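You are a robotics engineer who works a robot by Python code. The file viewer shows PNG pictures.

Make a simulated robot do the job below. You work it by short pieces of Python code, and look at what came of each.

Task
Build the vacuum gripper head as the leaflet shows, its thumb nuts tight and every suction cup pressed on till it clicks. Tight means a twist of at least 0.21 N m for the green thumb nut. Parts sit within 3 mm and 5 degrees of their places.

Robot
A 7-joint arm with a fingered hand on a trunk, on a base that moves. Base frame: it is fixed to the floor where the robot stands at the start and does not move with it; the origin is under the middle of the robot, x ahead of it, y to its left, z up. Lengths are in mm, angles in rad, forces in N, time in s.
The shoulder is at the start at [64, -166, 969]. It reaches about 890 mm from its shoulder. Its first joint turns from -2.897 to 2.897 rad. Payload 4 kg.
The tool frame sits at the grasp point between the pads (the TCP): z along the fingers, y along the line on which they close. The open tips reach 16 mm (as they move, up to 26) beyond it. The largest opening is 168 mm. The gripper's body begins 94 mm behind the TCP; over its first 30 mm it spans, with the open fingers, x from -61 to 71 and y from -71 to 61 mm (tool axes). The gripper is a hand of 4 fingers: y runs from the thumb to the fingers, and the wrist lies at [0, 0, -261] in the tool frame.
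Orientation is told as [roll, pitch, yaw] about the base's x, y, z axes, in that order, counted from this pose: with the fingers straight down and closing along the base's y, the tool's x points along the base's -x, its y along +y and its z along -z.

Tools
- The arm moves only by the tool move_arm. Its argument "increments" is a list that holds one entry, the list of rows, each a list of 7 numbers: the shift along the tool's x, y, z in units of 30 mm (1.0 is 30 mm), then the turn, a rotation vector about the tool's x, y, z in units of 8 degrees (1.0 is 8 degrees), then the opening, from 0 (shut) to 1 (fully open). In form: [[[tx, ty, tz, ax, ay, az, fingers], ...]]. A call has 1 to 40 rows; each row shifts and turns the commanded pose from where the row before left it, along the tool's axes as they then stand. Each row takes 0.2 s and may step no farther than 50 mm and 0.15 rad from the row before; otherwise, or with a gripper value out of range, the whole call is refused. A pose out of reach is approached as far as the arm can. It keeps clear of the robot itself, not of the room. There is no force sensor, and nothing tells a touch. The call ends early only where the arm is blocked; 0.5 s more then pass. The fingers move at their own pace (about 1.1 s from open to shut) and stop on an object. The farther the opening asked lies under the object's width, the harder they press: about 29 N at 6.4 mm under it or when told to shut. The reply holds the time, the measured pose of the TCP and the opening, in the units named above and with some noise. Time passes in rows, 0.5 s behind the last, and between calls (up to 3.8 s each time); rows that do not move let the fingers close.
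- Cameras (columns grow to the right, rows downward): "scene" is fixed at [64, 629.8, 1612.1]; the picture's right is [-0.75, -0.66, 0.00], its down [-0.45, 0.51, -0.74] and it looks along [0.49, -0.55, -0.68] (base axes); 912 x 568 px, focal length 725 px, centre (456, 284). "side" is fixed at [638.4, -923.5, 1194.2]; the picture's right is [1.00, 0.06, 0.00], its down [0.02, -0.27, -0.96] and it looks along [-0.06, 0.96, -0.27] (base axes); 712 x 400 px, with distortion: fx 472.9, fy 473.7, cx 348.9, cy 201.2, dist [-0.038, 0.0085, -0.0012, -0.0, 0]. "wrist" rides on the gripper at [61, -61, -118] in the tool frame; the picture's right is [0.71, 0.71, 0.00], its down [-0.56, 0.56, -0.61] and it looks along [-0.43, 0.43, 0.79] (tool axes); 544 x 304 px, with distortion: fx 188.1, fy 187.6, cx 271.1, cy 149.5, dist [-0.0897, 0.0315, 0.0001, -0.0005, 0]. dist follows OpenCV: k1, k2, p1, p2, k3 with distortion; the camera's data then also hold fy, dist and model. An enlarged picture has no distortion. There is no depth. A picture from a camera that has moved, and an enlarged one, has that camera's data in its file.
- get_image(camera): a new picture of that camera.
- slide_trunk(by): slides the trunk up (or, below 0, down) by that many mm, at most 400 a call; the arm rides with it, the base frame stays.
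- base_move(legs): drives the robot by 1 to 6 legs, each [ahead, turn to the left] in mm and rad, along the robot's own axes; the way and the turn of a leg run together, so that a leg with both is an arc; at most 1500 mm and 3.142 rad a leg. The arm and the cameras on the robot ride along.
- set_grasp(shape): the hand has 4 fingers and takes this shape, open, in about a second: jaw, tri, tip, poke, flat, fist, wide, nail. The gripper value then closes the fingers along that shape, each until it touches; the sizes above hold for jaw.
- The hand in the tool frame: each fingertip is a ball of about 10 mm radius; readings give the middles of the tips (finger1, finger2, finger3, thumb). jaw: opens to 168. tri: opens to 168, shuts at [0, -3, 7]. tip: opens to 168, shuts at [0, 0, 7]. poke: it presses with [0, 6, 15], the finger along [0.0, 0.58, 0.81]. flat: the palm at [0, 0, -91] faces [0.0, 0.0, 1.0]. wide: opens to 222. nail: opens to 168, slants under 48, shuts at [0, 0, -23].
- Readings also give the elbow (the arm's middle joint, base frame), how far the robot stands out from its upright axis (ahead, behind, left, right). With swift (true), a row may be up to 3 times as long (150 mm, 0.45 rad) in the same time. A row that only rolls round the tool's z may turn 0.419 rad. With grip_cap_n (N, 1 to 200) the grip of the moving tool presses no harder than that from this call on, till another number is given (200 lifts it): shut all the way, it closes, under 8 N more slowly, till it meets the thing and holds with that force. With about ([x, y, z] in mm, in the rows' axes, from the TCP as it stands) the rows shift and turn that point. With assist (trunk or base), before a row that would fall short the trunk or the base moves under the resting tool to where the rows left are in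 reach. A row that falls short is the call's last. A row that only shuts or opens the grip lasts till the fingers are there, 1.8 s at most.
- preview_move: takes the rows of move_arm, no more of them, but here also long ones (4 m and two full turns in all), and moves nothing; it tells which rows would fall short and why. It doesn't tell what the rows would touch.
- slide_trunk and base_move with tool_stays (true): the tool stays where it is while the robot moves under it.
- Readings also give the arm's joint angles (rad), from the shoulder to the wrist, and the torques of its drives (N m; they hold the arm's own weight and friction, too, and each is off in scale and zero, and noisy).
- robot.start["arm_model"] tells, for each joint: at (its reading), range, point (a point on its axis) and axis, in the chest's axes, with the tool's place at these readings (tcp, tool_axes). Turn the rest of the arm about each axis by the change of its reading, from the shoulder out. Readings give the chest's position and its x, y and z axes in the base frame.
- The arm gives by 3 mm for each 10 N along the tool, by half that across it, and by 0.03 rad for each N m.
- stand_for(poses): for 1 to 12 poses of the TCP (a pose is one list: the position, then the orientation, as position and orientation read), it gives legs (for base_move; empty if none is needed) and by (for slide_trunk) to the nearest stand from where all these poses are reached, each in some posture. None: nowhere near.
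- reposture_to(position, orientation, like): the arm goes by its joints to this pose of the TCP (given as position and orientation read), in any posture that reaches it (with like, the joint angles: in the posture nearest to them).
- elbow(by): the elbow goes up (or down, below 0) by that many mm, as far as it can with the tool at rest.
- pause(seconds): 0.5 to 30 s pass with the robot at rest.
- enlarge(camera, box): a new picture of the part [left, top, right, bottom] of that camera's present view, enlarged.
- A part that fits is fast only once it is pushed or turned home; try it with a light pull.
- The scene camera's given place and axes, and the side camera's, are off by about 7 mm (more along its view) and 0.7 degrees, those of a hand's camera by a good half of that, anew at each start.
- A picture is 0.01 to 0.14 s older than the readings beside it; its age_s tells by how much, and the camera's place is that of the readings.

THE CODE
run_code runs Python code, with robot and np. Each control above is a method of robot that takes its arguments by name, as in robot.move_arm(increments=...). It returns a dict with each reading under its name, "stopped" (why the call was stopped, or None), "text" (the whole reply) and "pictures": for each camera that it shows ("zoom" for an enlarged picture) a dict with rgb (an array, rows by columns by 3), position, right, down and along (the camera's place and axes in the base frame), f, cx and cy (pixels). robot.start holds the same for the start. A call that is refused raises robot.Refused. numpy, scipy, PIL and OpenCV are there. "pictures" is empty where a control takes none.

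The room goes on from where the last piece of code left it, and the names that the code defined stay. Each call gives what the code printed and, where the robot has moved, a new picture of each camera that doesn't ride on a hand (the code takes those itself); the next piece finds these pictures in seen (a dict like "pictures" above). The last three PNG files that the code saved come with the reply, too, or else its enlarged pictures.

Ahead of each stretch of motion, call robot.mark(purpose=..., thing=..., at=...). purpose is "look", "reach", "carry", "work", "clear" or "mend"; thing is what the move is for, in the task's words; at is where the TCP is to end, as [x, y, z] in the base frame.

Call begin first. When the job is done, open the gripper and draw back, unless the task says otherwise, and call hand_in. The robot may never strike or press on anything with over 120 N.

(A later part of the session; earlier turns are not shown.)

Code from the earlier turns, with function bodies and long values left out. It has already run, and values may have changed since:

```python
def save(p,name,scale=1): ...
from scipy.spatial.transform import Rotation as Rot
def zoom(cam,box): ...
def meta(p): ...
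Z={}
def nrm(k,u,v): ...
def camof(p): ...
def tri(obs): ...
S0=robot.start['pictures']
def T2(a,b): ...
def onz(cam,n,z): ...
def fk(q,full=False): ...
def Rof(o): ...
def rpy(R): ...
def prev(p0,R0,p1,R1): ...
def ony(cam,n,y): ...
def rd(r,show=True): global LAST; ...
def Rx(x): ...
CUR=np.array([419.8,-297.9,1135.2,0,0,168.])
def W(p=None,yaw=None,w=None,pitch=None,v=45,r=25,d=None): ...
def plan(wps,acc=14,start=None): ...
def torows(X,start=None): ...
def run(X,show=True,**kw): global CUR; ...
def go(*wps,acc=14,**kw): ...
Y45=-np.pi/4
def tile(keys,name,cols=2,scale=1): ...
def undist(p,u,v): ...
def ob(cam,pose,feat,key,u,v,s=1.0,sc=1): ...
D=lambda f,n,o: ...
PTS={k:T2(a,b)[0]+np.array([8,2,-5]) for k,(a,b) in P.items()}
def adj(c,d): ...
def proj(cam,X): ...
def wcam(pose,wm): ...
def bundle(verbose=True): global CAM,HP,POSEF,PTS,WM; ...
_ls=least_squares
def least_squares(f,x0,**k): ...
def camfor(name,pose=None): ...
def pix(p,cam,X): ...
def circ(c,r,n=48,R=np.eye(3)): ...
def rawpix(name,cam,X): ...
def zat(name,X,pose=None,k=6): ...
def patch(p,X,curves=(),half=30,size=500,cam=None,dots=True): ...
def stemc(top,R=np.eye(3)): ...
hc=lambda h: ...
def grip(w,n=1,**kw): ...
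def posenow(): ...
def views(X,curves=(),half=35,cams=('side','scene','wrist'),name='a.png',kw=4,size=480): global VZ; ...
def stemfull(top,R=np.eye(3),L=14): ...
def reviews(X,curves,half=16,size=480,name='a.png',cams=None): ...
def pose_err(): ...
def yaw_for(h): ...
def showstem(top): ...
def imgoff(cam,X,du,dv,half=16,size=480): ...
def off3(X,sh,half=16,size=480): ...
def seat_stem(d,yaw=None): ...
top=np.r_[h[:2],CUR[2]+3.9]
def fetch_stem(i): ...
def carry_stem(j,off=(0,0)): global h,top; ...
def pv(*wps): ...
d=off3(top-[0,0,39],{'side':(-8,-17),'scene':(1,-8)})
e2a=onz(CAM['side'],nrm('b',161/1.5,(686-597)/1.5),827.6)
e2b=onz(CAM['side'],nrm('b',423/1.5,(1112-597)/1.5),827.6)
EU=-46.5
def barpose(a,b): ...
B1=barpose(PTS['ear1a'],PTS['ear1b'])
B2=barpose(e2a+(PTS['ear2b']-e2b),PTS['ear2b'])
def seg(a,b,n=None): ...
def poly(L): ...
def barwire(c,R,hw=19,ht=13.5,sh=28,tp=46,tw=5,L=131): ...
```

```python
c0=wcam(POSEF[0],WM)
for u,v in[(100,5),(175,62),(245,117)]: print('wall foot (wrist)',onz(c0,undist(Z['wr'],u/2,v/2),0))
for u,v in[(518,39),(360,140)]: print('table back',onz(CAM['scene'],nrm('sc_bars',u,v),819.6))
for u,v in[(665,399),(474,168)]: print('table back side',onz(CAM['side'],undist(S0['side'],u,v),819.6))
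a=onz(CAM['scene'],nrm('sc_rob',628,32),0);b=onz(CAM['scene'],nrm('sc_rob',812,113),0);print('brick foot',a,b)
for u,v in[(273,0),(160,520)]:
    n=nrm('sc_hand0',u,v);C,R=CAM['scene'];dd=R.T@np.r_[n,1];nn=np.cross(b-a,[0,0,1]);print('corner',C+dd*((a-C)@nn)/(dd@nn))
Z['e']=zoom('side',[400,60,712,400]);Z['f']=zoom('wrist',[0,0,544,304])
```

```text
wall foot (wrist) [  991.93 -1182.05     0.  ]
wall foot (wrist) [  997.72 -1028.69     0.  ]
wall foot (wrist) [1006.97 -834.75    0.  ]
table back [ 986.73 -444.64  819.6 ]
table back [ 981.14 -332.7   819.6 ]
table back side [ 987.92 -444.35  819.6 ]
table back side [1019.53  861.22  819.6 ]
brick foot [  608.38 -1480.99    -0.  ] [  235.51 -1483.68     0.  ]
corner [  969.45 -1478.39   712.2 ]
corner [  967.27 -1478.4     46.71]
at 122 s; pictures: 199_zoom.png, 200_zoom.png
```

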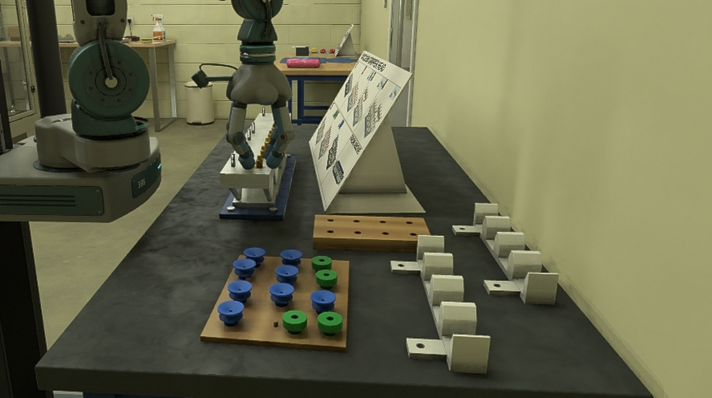

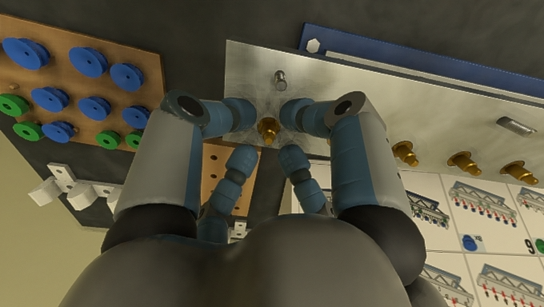

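```python
def barwire(c,R,hw=18.7,ht=13,sh=28,tp=44,tw=5,L=131):
    o=[]
    for v in(-67,0,67):
        for u in(-hw,hw): o.append(poly([(u,v-ht,8),(u,v-ht,sh),(u,v-tw,tp),(u,v+tw,tp),(u,v+ht,sh),(u,v+ht,8)]))
    base=[poly([(-hw,-L,z),(-hw,L,z),(hw,L,z),(hw,-L,z),(-hw,-L,z)]) for z in(0,)]
    for s in(-1,1): base.append(poly([(-hw,s*100.5-13,8),(-60,s*100.5-13,8),(-60,s*100.5+13,8),(-hw,s*100.5+13,8)]))
    hs=[circ([0,v,8],6.5,20) for v in(-100.5,-33.5,33.5,100.5)]+[circ([EU,v,8],4.5,16) for v in(-100.5,100.5)]
    return [np.vstack(x)@R.T+c for x in(o,base,hs)]
g=B1[0]+B1[1]@np.array([0,33.5,31.5]);yb=Y45+B1[2];print(g)
robot.mark(purpose='reach',thing='clamp bar',at=list(g))
go(W([CUR[0],CUR[1],996],v=30,r=20),W([650,-105,985],r=50,w=60,yaw=yb),W([g[0],g[1],915],w=88,r=30),W(g,v=15))
p=zat('wrist',g-[0,0,15],posenow(),k=2);a=zat('side',g-[0,0,10]);b=zat('scene',g-[0,0,10])
tile([patch(q,g-[0,0,10],barwire(*B1[:2]),70,500) for q in (a,b,p)],'a.png',3)
```

```text
[ 818.8  -251.42  851.09]
n 19 cmd [ 818.8  -251.42  851.09   -0.83    0.     88.  ] err [ 0.9  -0.28  1.31]
t 125.8 p [819.7, -251.7, 852.4] o [0.001, 0.0, -0.825] w 86.8 stop None 
  q [0.771, -0.496, 0.937, 1.159, 0.0, 1.045, -1.021] tq [0.08, -0.07, -18.16, -5.55, 0.03, -0.07, 0.01] 
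  tips [[53.2, -0.3, 6.7], [-0.2, 52.9, 6.3], [-53.0, 0.1, 7.4], [0.1, -53.2, 6.8]] chest [161.9, -0.3, 1098.6]
at 126 s; pictures: scene, side, a.png
```

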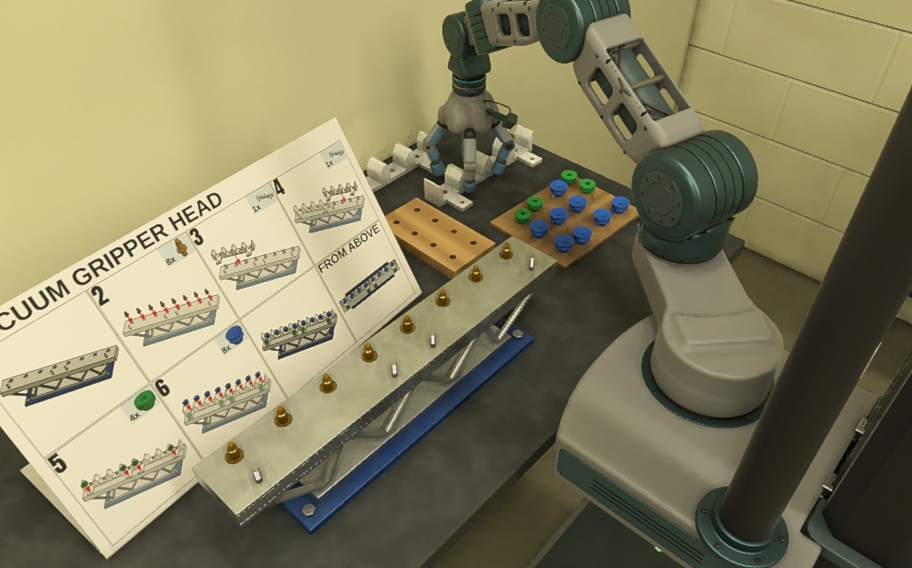

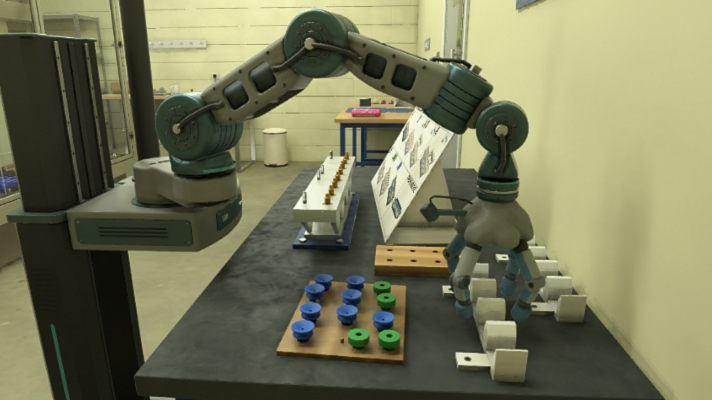

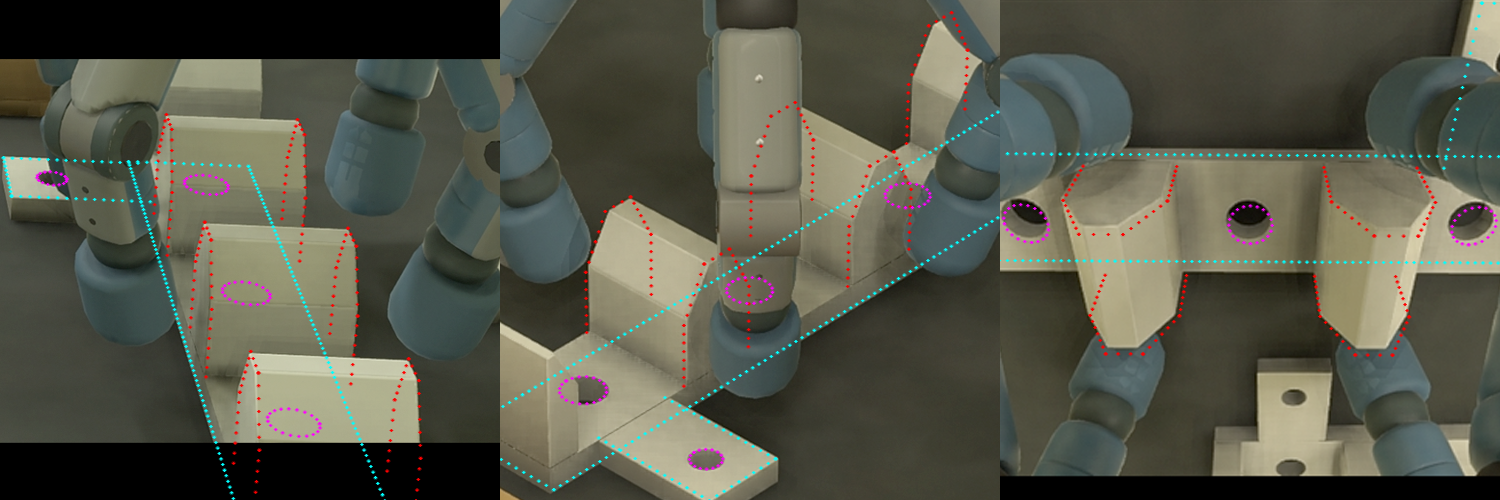

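```python
grip(0,grip_cap_n=25)
print(LAST['width'])
assert 45<LAST['width']<70
Zg=robot.get_image(camera='wrist')['pictures']['wrist']
p=zat('wrist',g-[0,0,15],posenow(),k=2);a=zat('side',g-[0,0,10]);b=zat('scene',g-[0,0,10])
tile([patch(q,g-[0,0,10],barwire(*B1[:2]),70,500) for q in (a,b,p)],'a.png',3)
```

```text
n 1 cmd [ 818.8  -251.42  851.09   -0.83    0.      0.  ] err [0.   0.32 2.01]
t 127.9 p [818.8, -251.1, 853.1] o [0.003, 0.001, -0.825] w 57.2 stop None 
  q [0.773, -0.494, 0.934, 1.159, -0.005, 1.047, -1.019] tq [-0.43, 0.26, -19.83, -6.6, -0.1, 0.07, 0.08] 
  tips [[36.1, 0.0, 6.0], [-0.1, 34.7, 6.3], [-35.2, -0.5, 5.4], [-0.7, -35.8, 4.9]] chest [162.2, -0.4, 1098.6]
57.2
at 128 s; pictures: scene, side, a.png
```

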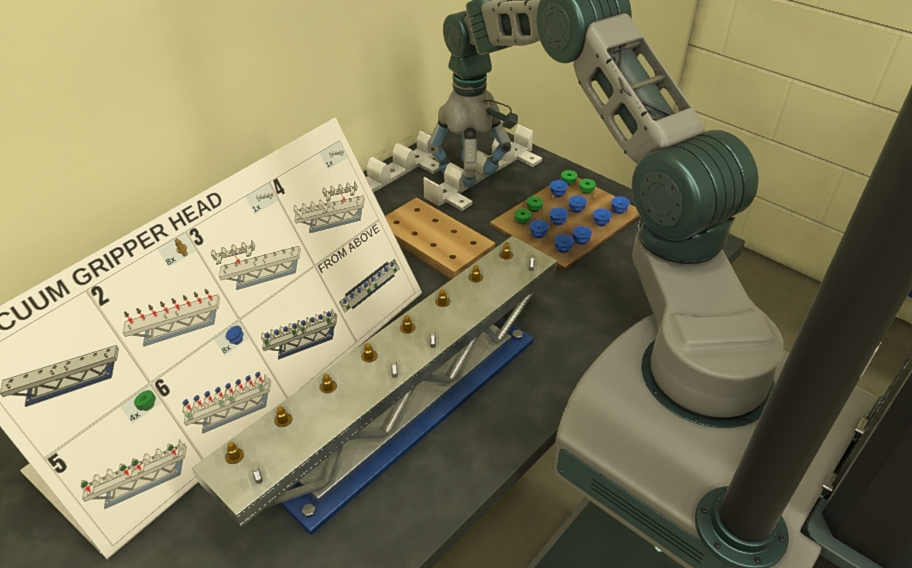

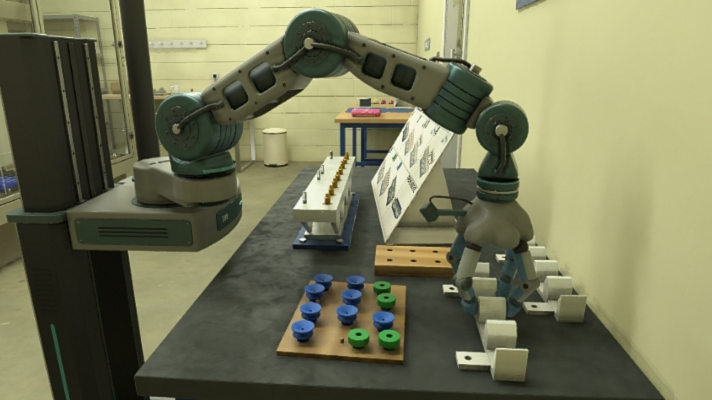

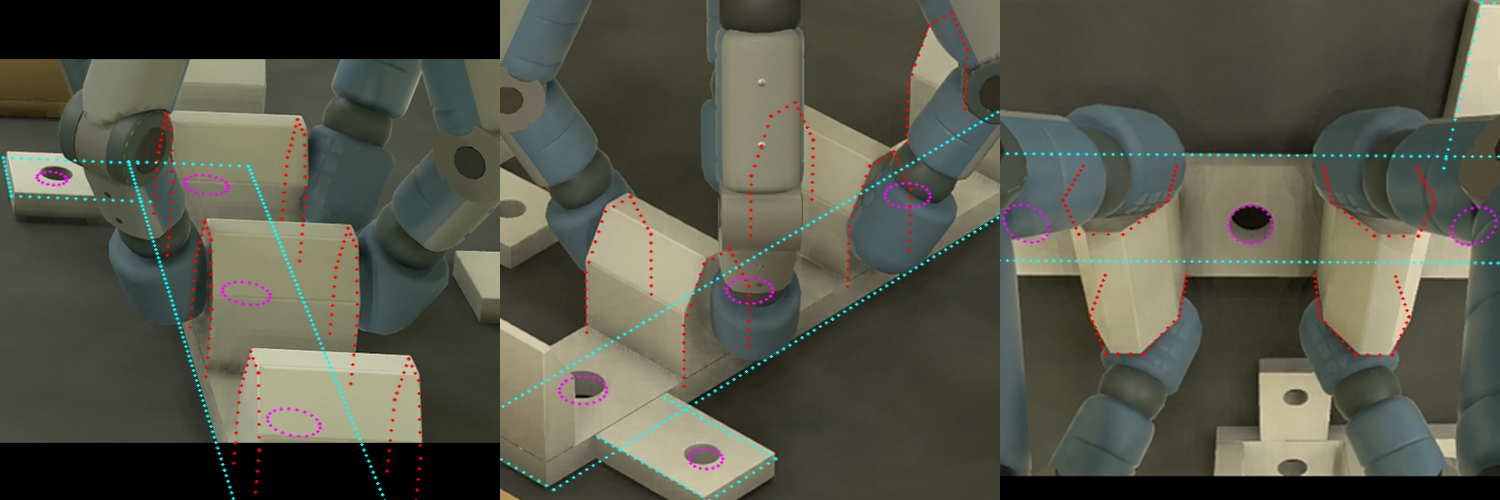

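```python
HOLE=np.array([PTS['hole%d'%i] for i in range(8)]);vv=HOLE[7]-HOLE[0];YB=np.arctan2(-vv[0],vv[1]);RB=Rot.from_euler('z',YB).as_matrix()
h=HOLE[6]
X=plan([W(d=[0,0,65],v=22,r=30),W([650,-150,1005],r=60,v=40),W([572,90,1005],r=80,yaw=Y45+YB,v=42),W([h[0]-0.7,h[1],1005],r=15,v=42),W([h[0]-0.7,h[1],990],v=10)],acc=10)
print(len(X),robot.preview_move(increments=[torows(X)])['text'])
robot.mark(purpose='carry',thing='clamp bar',at=list(X[-1,:3]))
run(X)
bc=HOLE[4:].mean(0);bc[2]=990-31.5+1.2
def barviews(bc,R,js):
    global VZ
    out=[];VZ={}
    for s,j in zip((-1,1),js):
        e=bc+R@np.array([-23,s*100.5,0])
        for c in('scene','side','wrist'):
            VZ[c,s]=zat(c,e,posenow(),k=4 if c=='wrist' else 6)
    showbar(bc,R)
def showbar(bc,R,half=50):
    out=[]
    for s in(-1,1):
        e=bc+R@np.array([-23,s*100.5,0])
        tops=[np.vstack([circ(x+[0,0,22],2.8,12) for x in HOLE]+[circ(PTS['stud%d'%i],3,12) for i in range(4)])]
        for c in('scene','side','wrist'): out.append(patch(VZ[c,s],e,barwire(bc,R)+tops,half,500))
    tile(out,'a.png',3)
barviews(bc,RB,(4,7))
```

```text
30 every row is in reach
fingertips at the last pose, as now bent (base frame): [[534.0, 408.0, 985.0], [584.0, 406.0, 985.0], [583.0, 356.0, 985.0], [533.0, 357.0, 986.0]]
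n 30 cmd [557.29 381.84 990.    -0.81   0.     0.  ] err [ 1.51 -0.14 -0.3 ]
t 135.1 p [558.8, 381.7, 989.7] o [0.001, 0.002, -0.805] w 56.2 stop None 
  q [-0.031, -1.11, 0.4, 1.562, -0.003, 1.178, 0.38] tq [-0.2, 0.05, -14.85, -6.6, -0.06, 0.09, 0.04] 
  tips [[35.0, -0.7, 6.1], [-0.1, 34.7, 6.3], [-35.2, -0.5, 5.4], [0.1, -36.4, 5.8]] chest [160.6, -0.1, 1100.3]
at 135 s; pictures: scene, side, a.png
```

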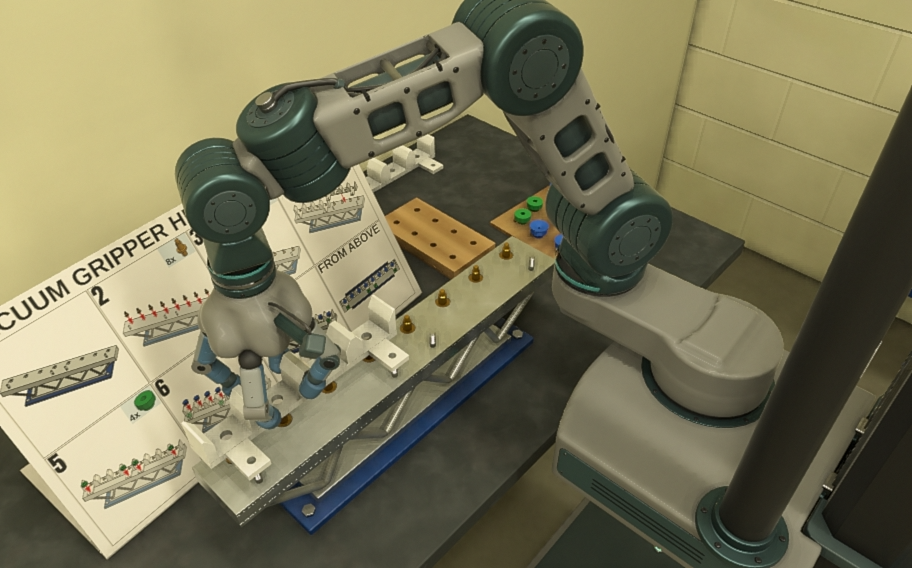

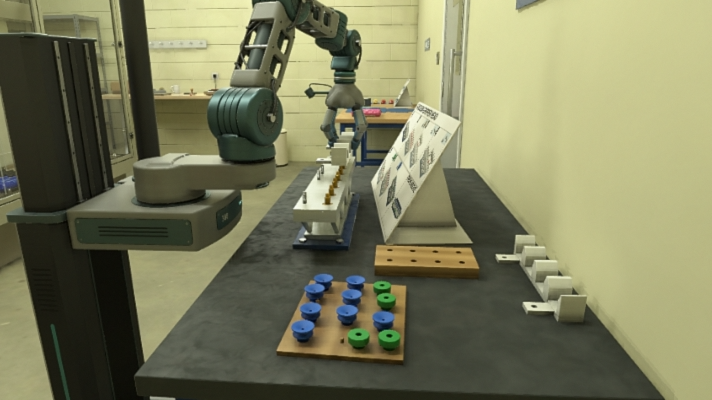

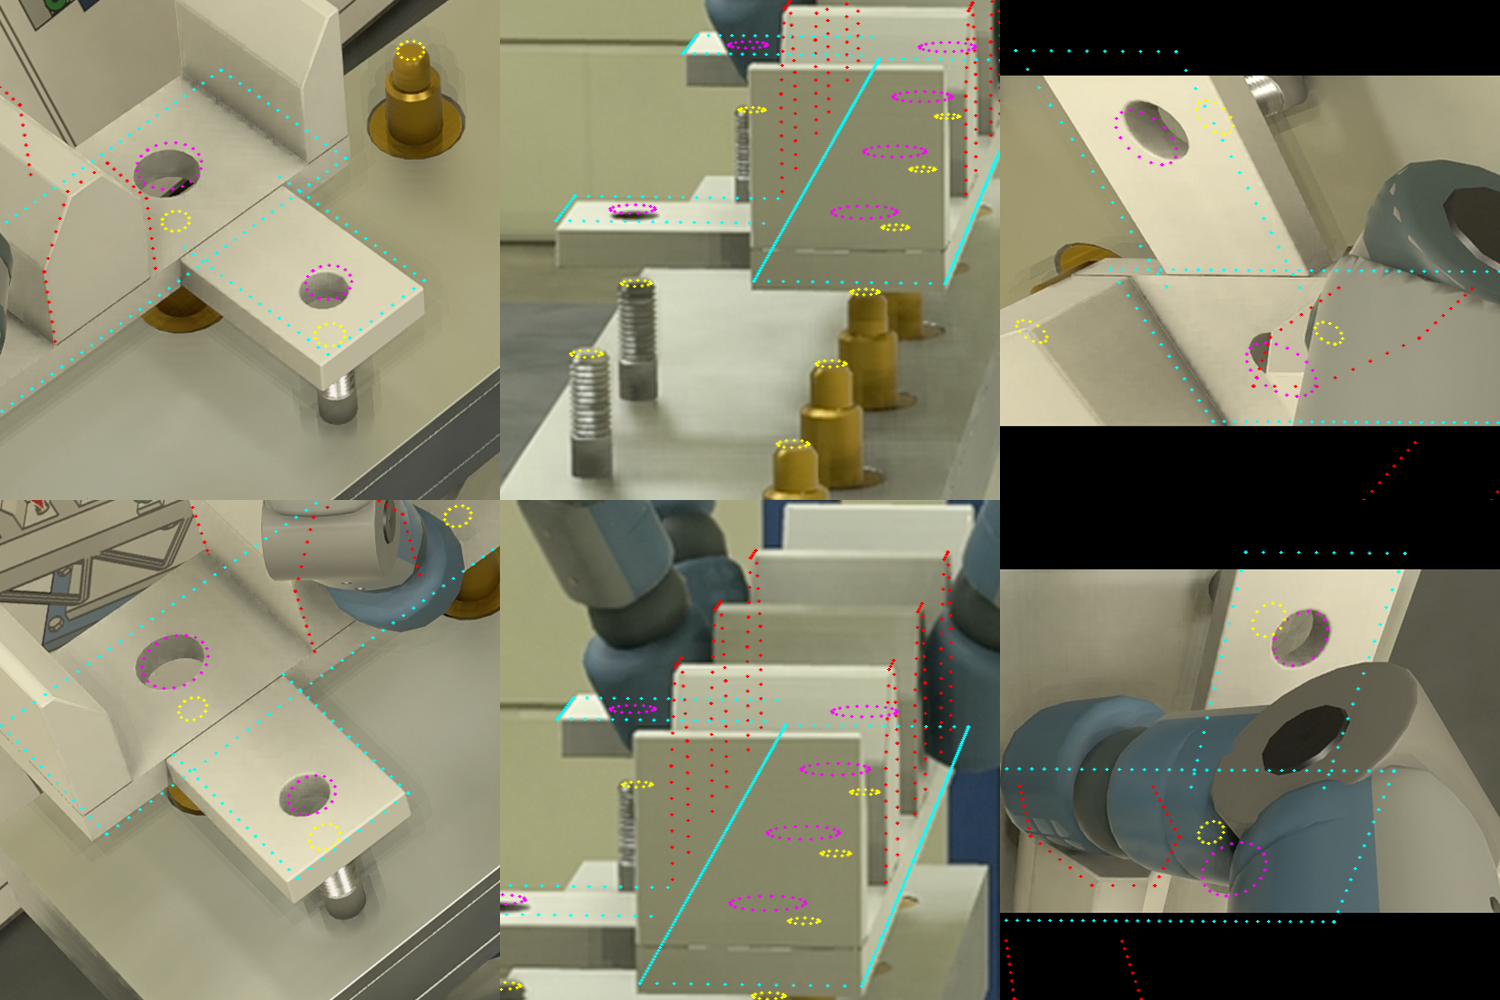

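```python
def fitbar(bc,R,items,half=50,size=500):
    def res(x):
        R2=Rot.from_rotvec(x[3:]).as_matrix()@R;r=[]
        for cam,loc,(du,dv) in items:
            c=CAM[cam];X0=bc+R@np.array(loc);X1=bc+x[:3]+R2@np.array(loc);dep=(X0-c[0])@c[1][2]
            r+=list((proj(c,X1)-proj(c,X0))*dep-np.array([du,dv])*2*half/size)
        return np.r_[r,x[3:]*5]
    s=_ls(res,np.zeros(6));print('d',s.x[:3],'rot deg',np.degrees(s.x[3:]),'res',s.fun)
    return bc+s.x[:3],Rot.from_rotvec(s.x[3:]).as_matrix()@R
bc2,R2=fitbar(bc,RB,[('scene',(0,-100.5,8),(-1,6)),('scene',(EU,-100.5,8),(-5,7)),('scene',(0,100.5,8),(-3,0)),('scene',(EU,100.5,8),(-5,2)),('side',(EU,-100.5,8),(2,6)),('side',(-18.7,-131,0),(0,5)),('side',(18.7,-131,0),(2,5)),('side',(-60,113.5,8),(1,-3))])
def showbar(bc,R,half=34):
    out=[]
    for s in(-1,1):
        e=bc+R@np.array([-25,s*100.5,4])
        tops=[np.vstack([circ(x+[0,0,22],2.8,12) for x in HOLE]+[circ(PTS['stud%d'%i],3,12) for i in range(4)])]
        for c in('scene','side'): out.append(patch(VZ[c,s],e+(R@np.array([-15,0,0]) if c=='side' else 0),barwire(bc,R)+tops,half,600))
    tile(out,'a.png',2)
showbar(bc2,R2)
for v,j,k in((-100.5,4,2),(100.5,7,3)): print(bc2+R2@[0,v,0]-HOLE[j],bc2+R2@[EU,v,0]-PTS['stud%d'%k])
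```

```text
d [ 0.15  0.91 -0.23] rot deg [ 0.46 -0.31 -0.01] res [-0.39 -0.05  0.4  -0.09 -0.32  0.1   0.15 -0.13 -0.19 -0.09  0.22  0.18 -0.22 -0.01  0.02  0.08  0.04 -0.03 -0.  ]
[ 0.12  0.84 29.17] [-0.25  0.32  5.93]
[ 0.2   1.   30.81] [-0.57  0.95  7.57]
at 135 s; pictures: a.png
```

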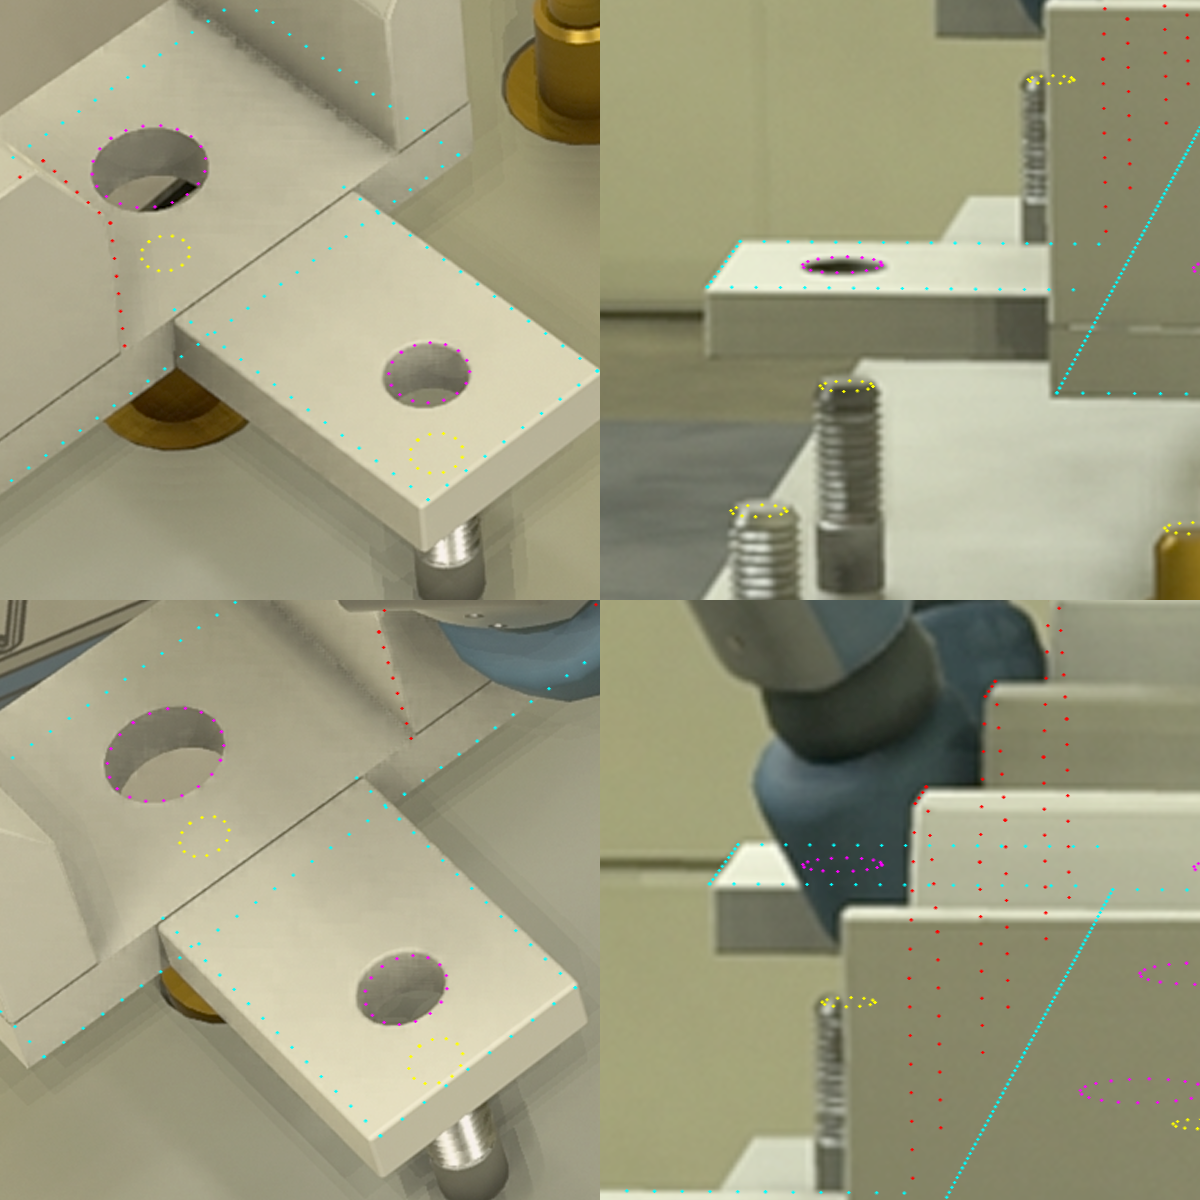

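```python
EU=-46
t=CUR[:2]+[-0.15,-0.85]
robot.mark(purpose='carry',thing='clamp bar',at=[t[0],t[1],959.5])
go(W([t[0],t[1],986],v=4,r=1),W([t[0],t[1],976],v=4))
assert pose_err()[2]<2.2
go(W([t[0],t[1],959.5],v=5))
bc=HOLE[4:].mean(0)
barviews(bc,RB,(4,7))
```

```text
n 4 cmd [557.14 380.99 976.    -0.81   0.     0.  ] err [1.46 0.41 0.8 ]
t 136.4 p [558.6, 381.4, 976.8] o [0.001, 0.002, -0.805] w 56.2 stop None 
  q [-0.023, -1.121, 0.412, 1.592, -0.003, 1.136, 0.382] tq [0.02, -0.1, -15.07, -6.54, -0.04, 0.1, 0.06] 
  tips [[35.0, -0.7, 6.1], [-0.1, 34.7, 6.3], [-35.2, -0.5, 5.4], [0.1, -36.4, 5.8]] chest [160.6, -0.2, 1100.3]
n 4 cmd [557.14 380.99 959.5   -0.81   0.     0.  ] err [ 1.76 -0.19  2.  ]
t 137.7 p [558.9, 380.8, 961.5] o [0.001, 0.001, -0.805] w 56.2 stop None 
  q [-0.019, -1.126, 0.438, 1.611, -0.002, 1.093, 0.382] tq [-0.64, -0.09, -14.42, -6.41, -0.03, 0.2, 0.05] 
  tips [[35.0, -0.7, 6.1], [-0.1, 34.7, 6.3], [-35.2, -0.5, 5.4], [0.1, -36.4, 5.8]] chest [160.6, -0.2, 1100.3]
at 138 s; pictures: scene, side, a.png
```

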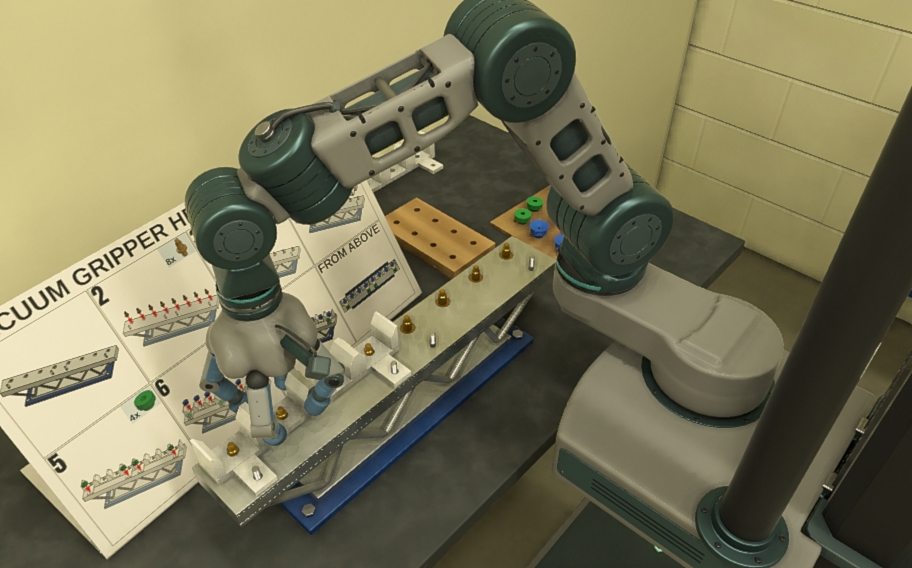

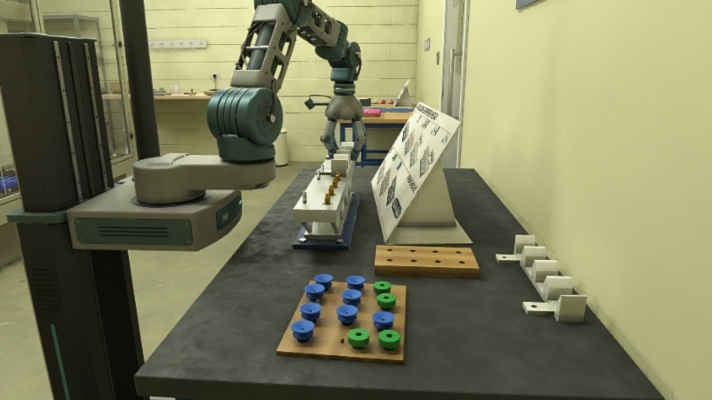

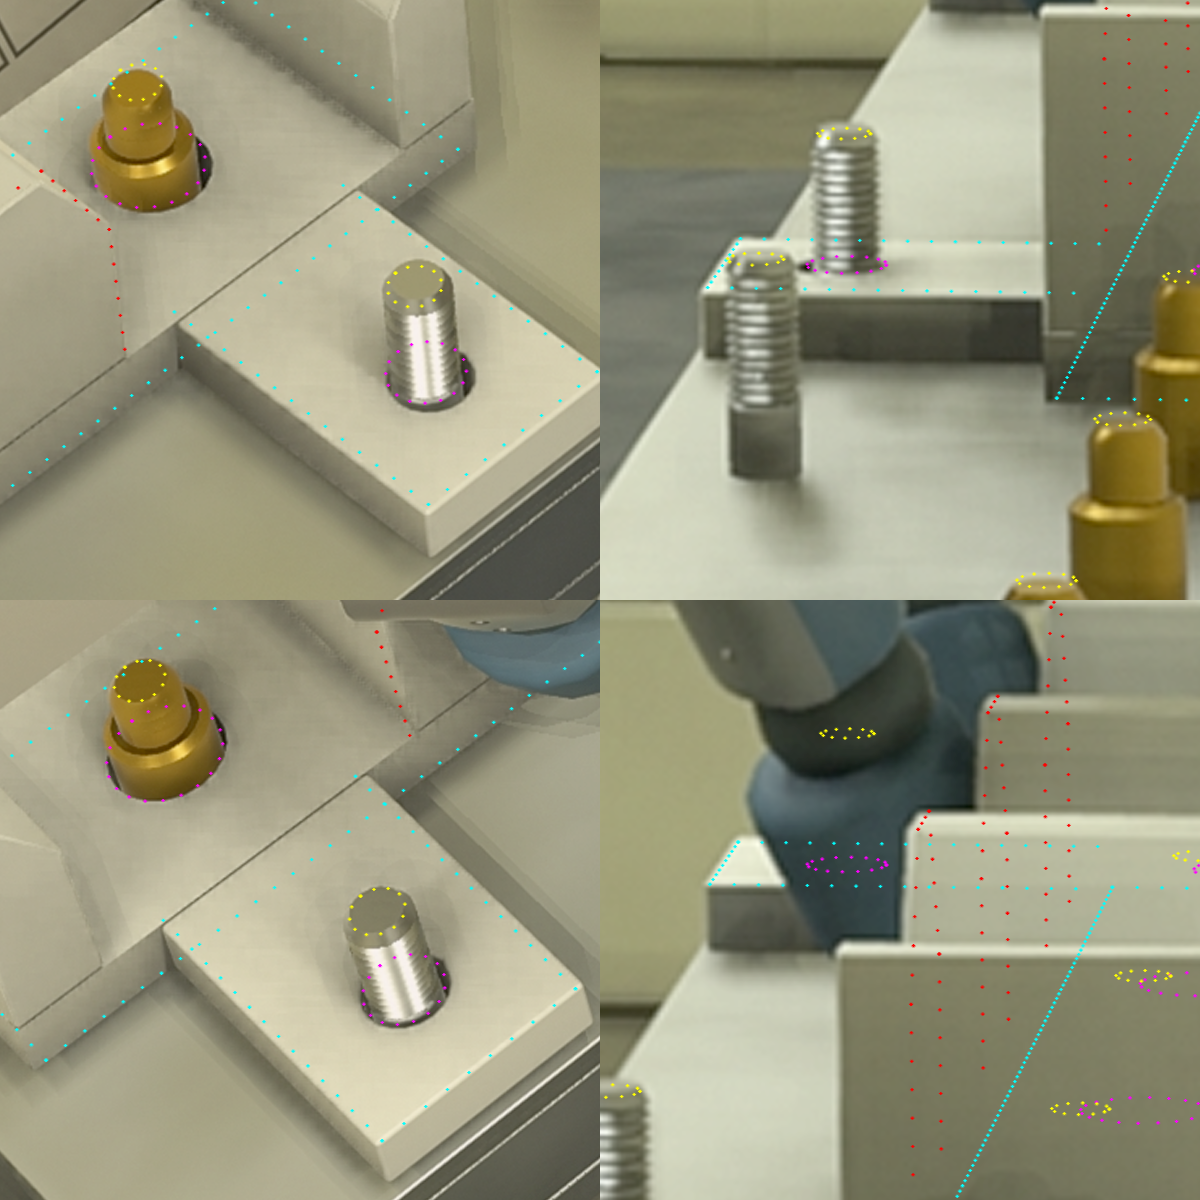

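```python
robot.mark(purpose='clear',thing='clamp bar',at=[CUR[0],CUR[1],1008])
grip(88,show=False);print(LAST['width'],LAST['fingertips'])
PIT=np.radians(-13);zt=np.array([-np.sin(PIT),0,-np.cos(PIT)])
B2=barpose(e2a+(PTS['ear2b']-e2b),PTS['ear2b'])
g=B2[0]+B2[1]@np.array([0,33.5,24])-6*zt+[-0.7,0,-0.7];yb=Y45+B2[2];print(g)
X=plan([W([CUR[0],CUR[1],1010],v=25,r=18),W([600,0,1010],r=70),W([770,-102,985],r=70,pitch=PIT*0.8,yaw=yb),W([g[0]-2,g[1],915],pitch=PIT,r=35),W(g,v=14)])
print(len(X),robot.preview_move(increments=[torows(X)])['text'])
robot.mark(purpose='reach',thing='clamp bar',at=list(g))
run(X)
p=zat('wrist',g-[0,0,15],posenow(),k=2);a=zat('side',g-[0,0,10]);b=zat('scene',g-[0,0,10])
tile([patch(q,g-[0,0,10],barwire(*B2[:2]),70,500) for q in (a,b,p)],'a.png',3)
```

```text
88.6 [[53.7, 0.3, 6.4], [0.6, 53.7, 6.7], [-53.8, -0.3, 7.5], [0.2, -53.2, 6.6]]
[ 944.93 -104.16  848.75]
28 every row is in reach
fingertips at the last pose, as now bent (base frame): [[911.0, -66.0, 835.0], [985.0, -68.0, 852.0], [984.0, -144.0, 851.0], [909.0, -142.0, 834.0]]
n 28 cmd [ 944.93 -104.16  848.75   -0.81   -0.23   88.  ] err [ 1.67 -2.84  1.15]
t 145.3 p [946.6, -107.0, 849.9] o [0.164, -0.153, -0.819] w 88.3 stop None 
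  q [0.496, -0.44, 1.07, 0.942, -0.023, 0.904, -0.799] tq [-0.13, -0.13, -19.8, -5.93, -0.15, -0.3, 0.07] 
  tips [[53.7, 0.3, 6.4], [0.1, 53.2, 6.7], [-53.8, -0.3, 7.5], [0.2, -53.2, 6.6]] chest [160.5, -0.5, 1100.2]
at 145 s; pictures: scene, side, a.png
```

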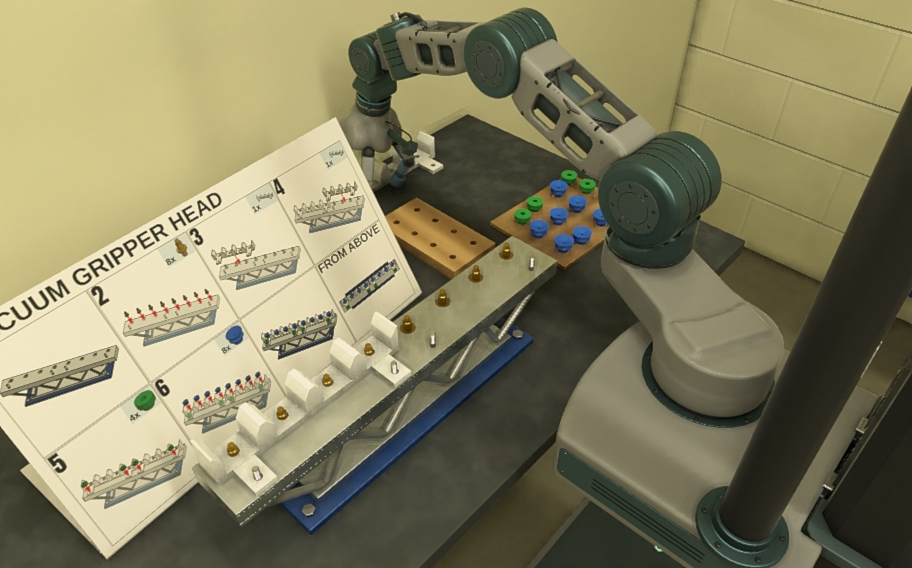

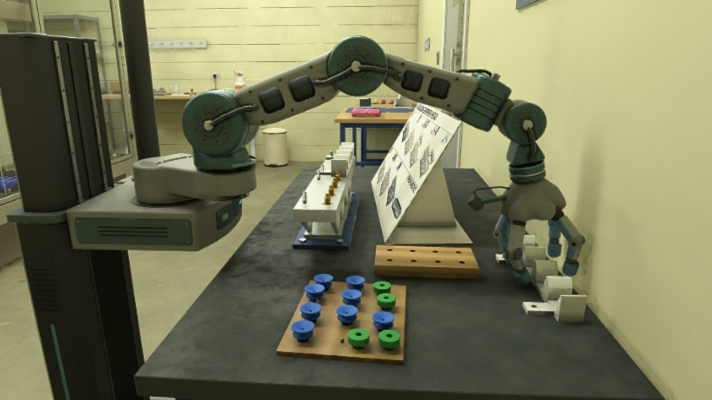

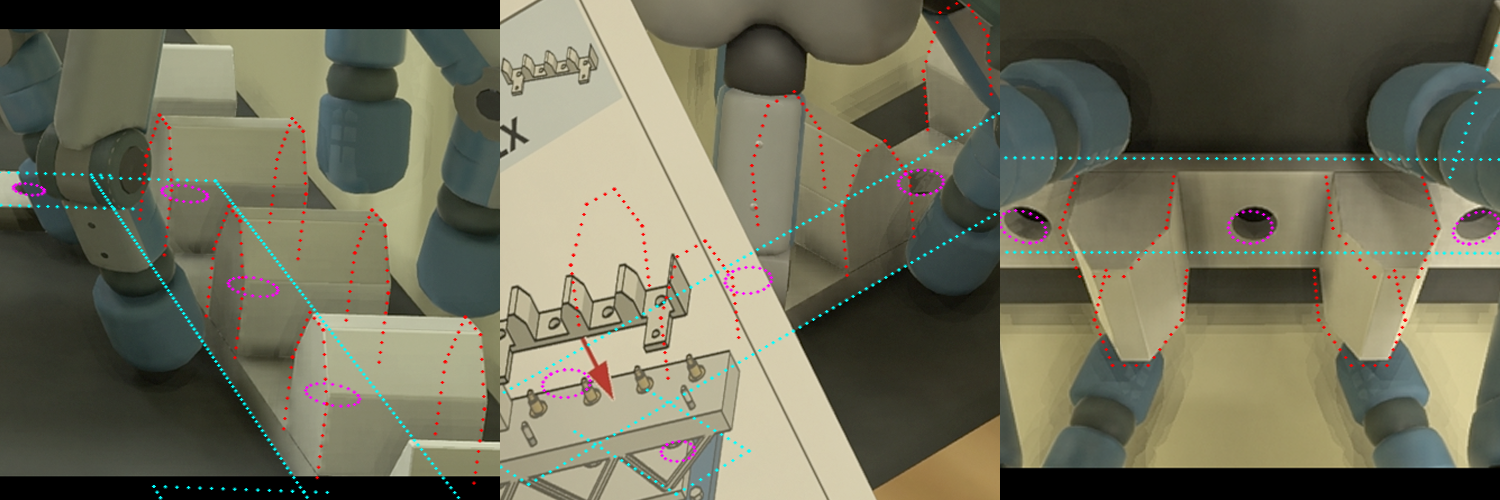

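```python
grip(0,grip_cap_n=25)
assert 45<LAST['width']<70
h=HOLE[2];t=h[:2]+[-2.3,-1.0]
X=plan([W(d=[-8,0,65],v=22,r=30),W([690,-106,1003],r=70,v=40),W([t[0],t[1],1003],r=15,yaw=Y45+YB,v=40),W([t[0],t[1],987.6],v=10)],acc=10)
print(len(X),robot.preview_move(increments=[torows(np.vstack([X,X[-1]-[0,0,30,0,0,0]]))])['text'])
p=zat('wrist',g-[0,0,15],posenow(),k=2);a=zat('side',g-[0,0,10]);b=zat('scene',g-[0,0,10])
tile([patch(q,g-[0,0,10],barwire(*B2[:2]),70,500) for q in (a,b,p)],'a.png',3)
```

```text
n 1 cmd [ 944.93 -104.16  848.75   -0.81   -0.23    0.  ] err [ 1.17 -2.74  0.75]
t 146.8 p [946.1, -106.9, 849.5] o [0.163, -0.151, -0.819] w 55.1 stop None 
  q [0.496, -0.44, 1.072, 0.941, -0.023, 0.908, -0.799] tq [-0.81, 0.18, -20.18, -6.87, -0.21, -0.43, 0.04] 
  tips [[35.7, 0.0, 6.2], [0.2, 38.2, 7.0], [-38.5, -1.0, 6.7], [0.0, -36.4, 6.4]] chest [160.6, -0.5, 1100.2]
23 every row is in reach
fingertips at the last pose, as now bent (base frame): [[528.0, 139.0, 947.0], [579.0, 139.0, 958.0], [578.0, 86.0, 958.0], [527.0, 88.0, 947.0]]
at 147 s; pictures: scene, side, a.png
```

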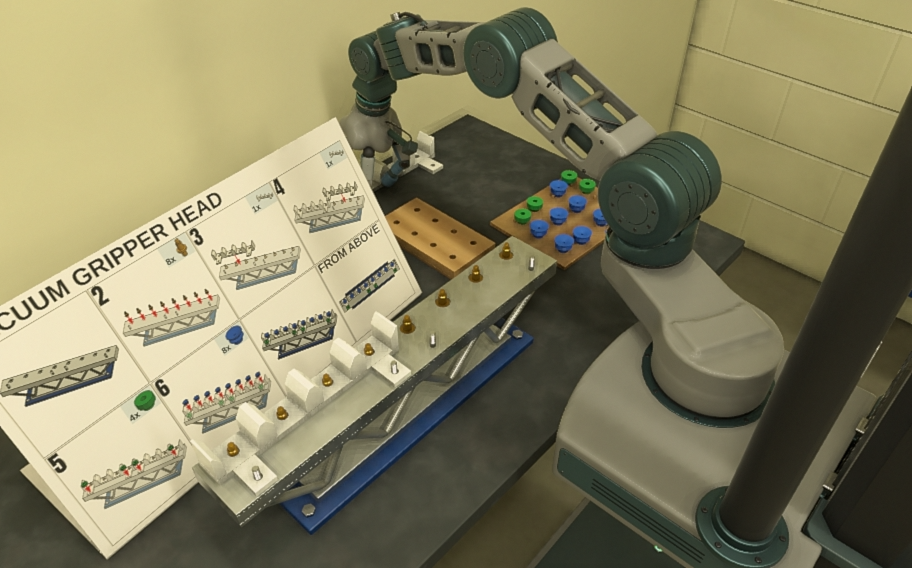

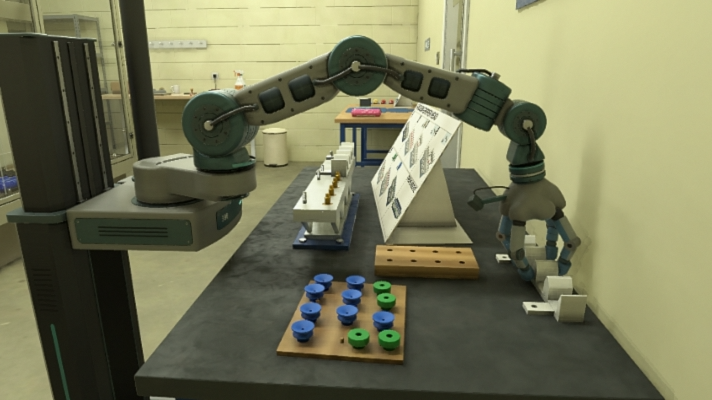

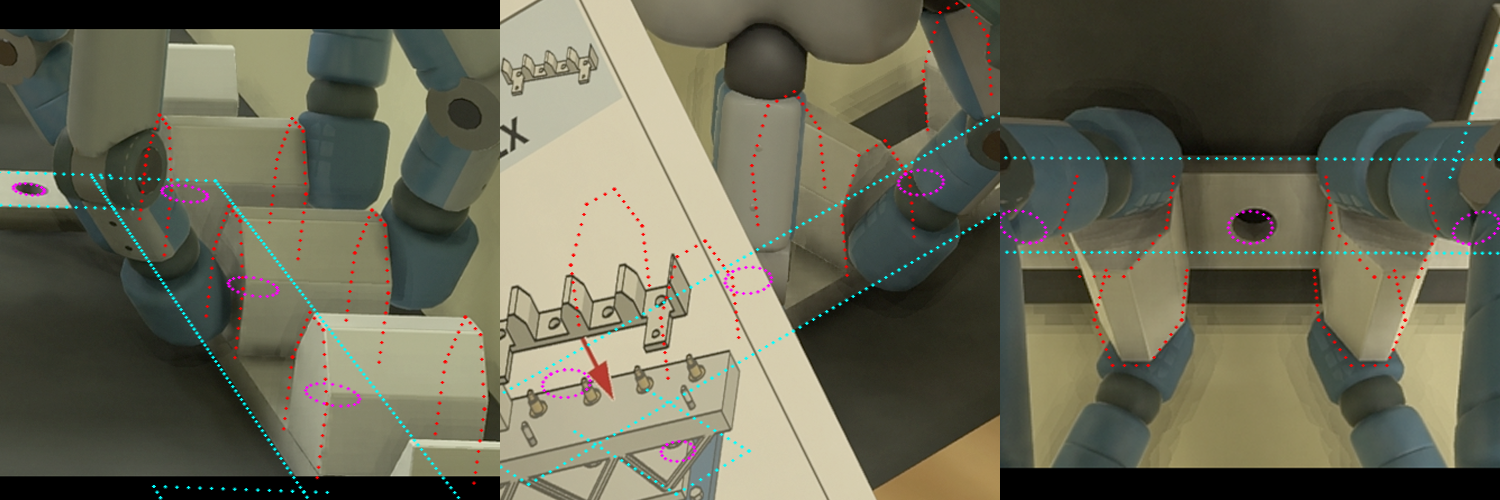

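```python
robot.mark(purpose='carry',thing='clamp bar',at=list(X[-1,:3]))
run(X)
bc=HOLE[:4].mean(0);bc[2]=958.5
barviews(bc,RB,(0,3))
```

```text
n 23 cmd [549.54 113.04 987.6   -0.81  -0.23   0.  ] err [ 1.56 -0.24  1.6 ]
t 151.9 p [551.1, 112.8, 989.2] o [0.166, -0.153, -0.823] w 56.1 stop None 
  q [0.436, -1.532, -0.297, 2.417, 0.321, 0.888, 0.073] tq [0.22, 0.44, -4.55, -6.32, 0.3, -0.33, 0.06] 
  tips [[35.3, 0.0, 6.2], [-0.1, 37.1, 5.6], [-35.7, 0.9, 6.3], [-0.5, -35.3, 6.6]] chest [161.9, -0.1, 1098.5]
at 152 s; pictures: scene, side, a.png
```

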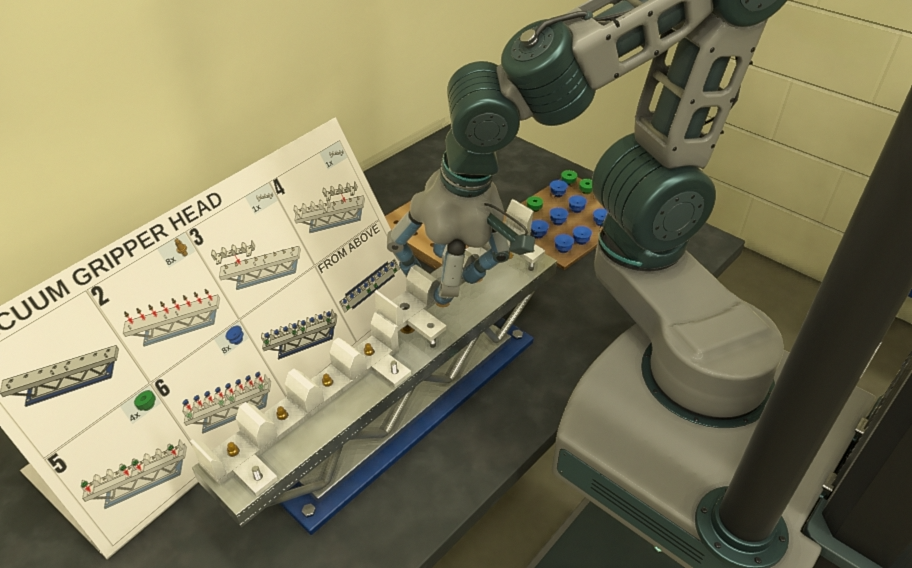

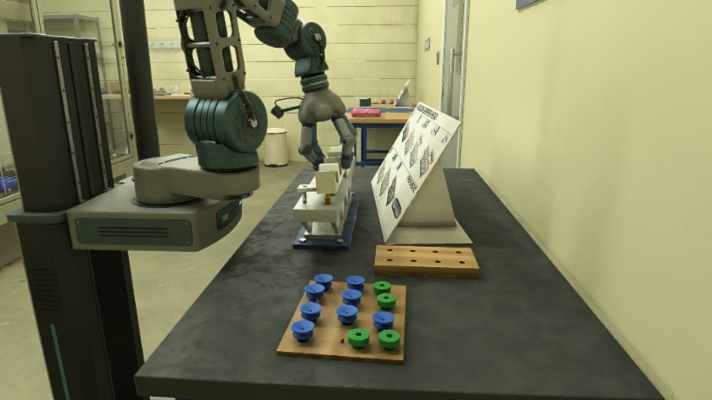

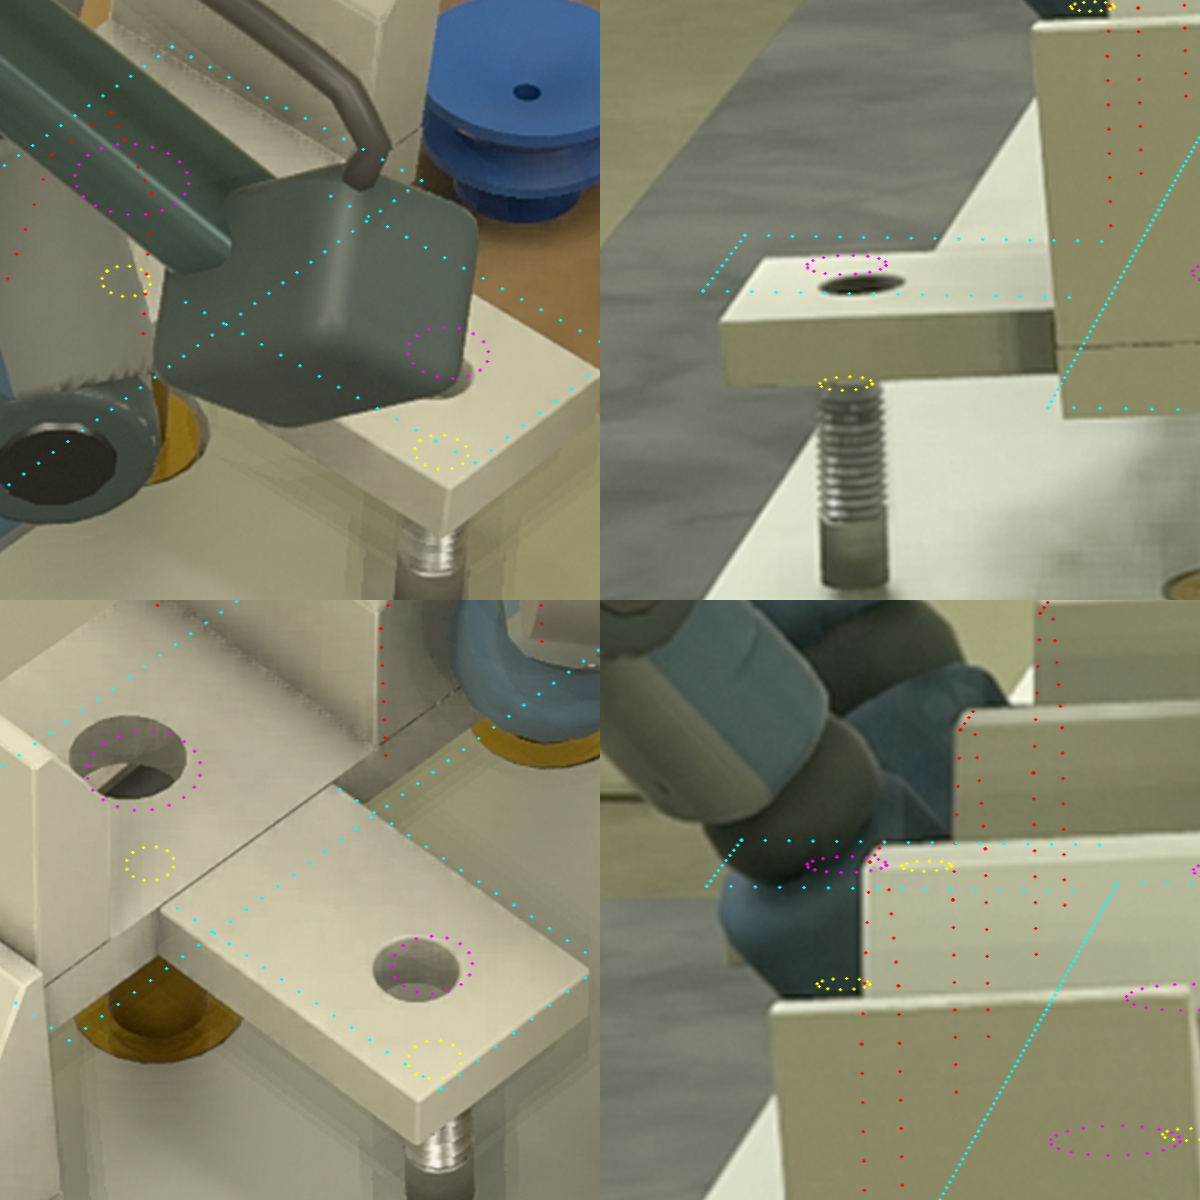

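```python
bc2,R2=fitbar(bc,RB,[('scene',(0,100.5,8),(-15,-14)),('scene',(EU,100.5,8),(-15,4)),('scene',(EU,-100.5,8),(-16,22)),('side',(EU,-100.5,8),(15,19)),('side',(-60,-113.5,8),(19,26)),('side',(-60,-87.5,8),(19,23)),('side',(-18.7,-131,0),(21,7)),('side',(-18.7,-5,44),(-3,0))],34,600)
VZ['side',1]=zat('side',bc+[0,-131,20]);
out=[patch(VZ['side',1],bc2+[-15,-131,22],barwire(bc2,R2)+[(poly([(-18.7,-131,0),(-18.7,-131,44),(18.7,-131,44),(18.7,-131,0)]))@R2.T+bc2],50,700),patch(VZ['scene',1],bc2+R2@[-25,100.5,8],barwire(bc2,R2),45,700),patch(VZ['scene',-1],bc2+R2@[-25,-100.5,8],barwire(bc2,R2),50,700),patch(VZ['wrist',-1],bc2+R2@[-25,-100.5,8],barwire(bc2,R2),50,700)]
tile(out,'a.png',2)
```

```text
d [1.76 1.44 1.07] rot deg [ 0.57 -3.12  0.09] res [-0.17  0.21 -0.06 -0.1  -0.41 -0.57  0.13  0.02 -0.22  0.1  -0.29  0.17 -0.16  0.21 -0.15 -0.13  0.05 -0.27  0.01]
at 152 s; pictures: a.png
```

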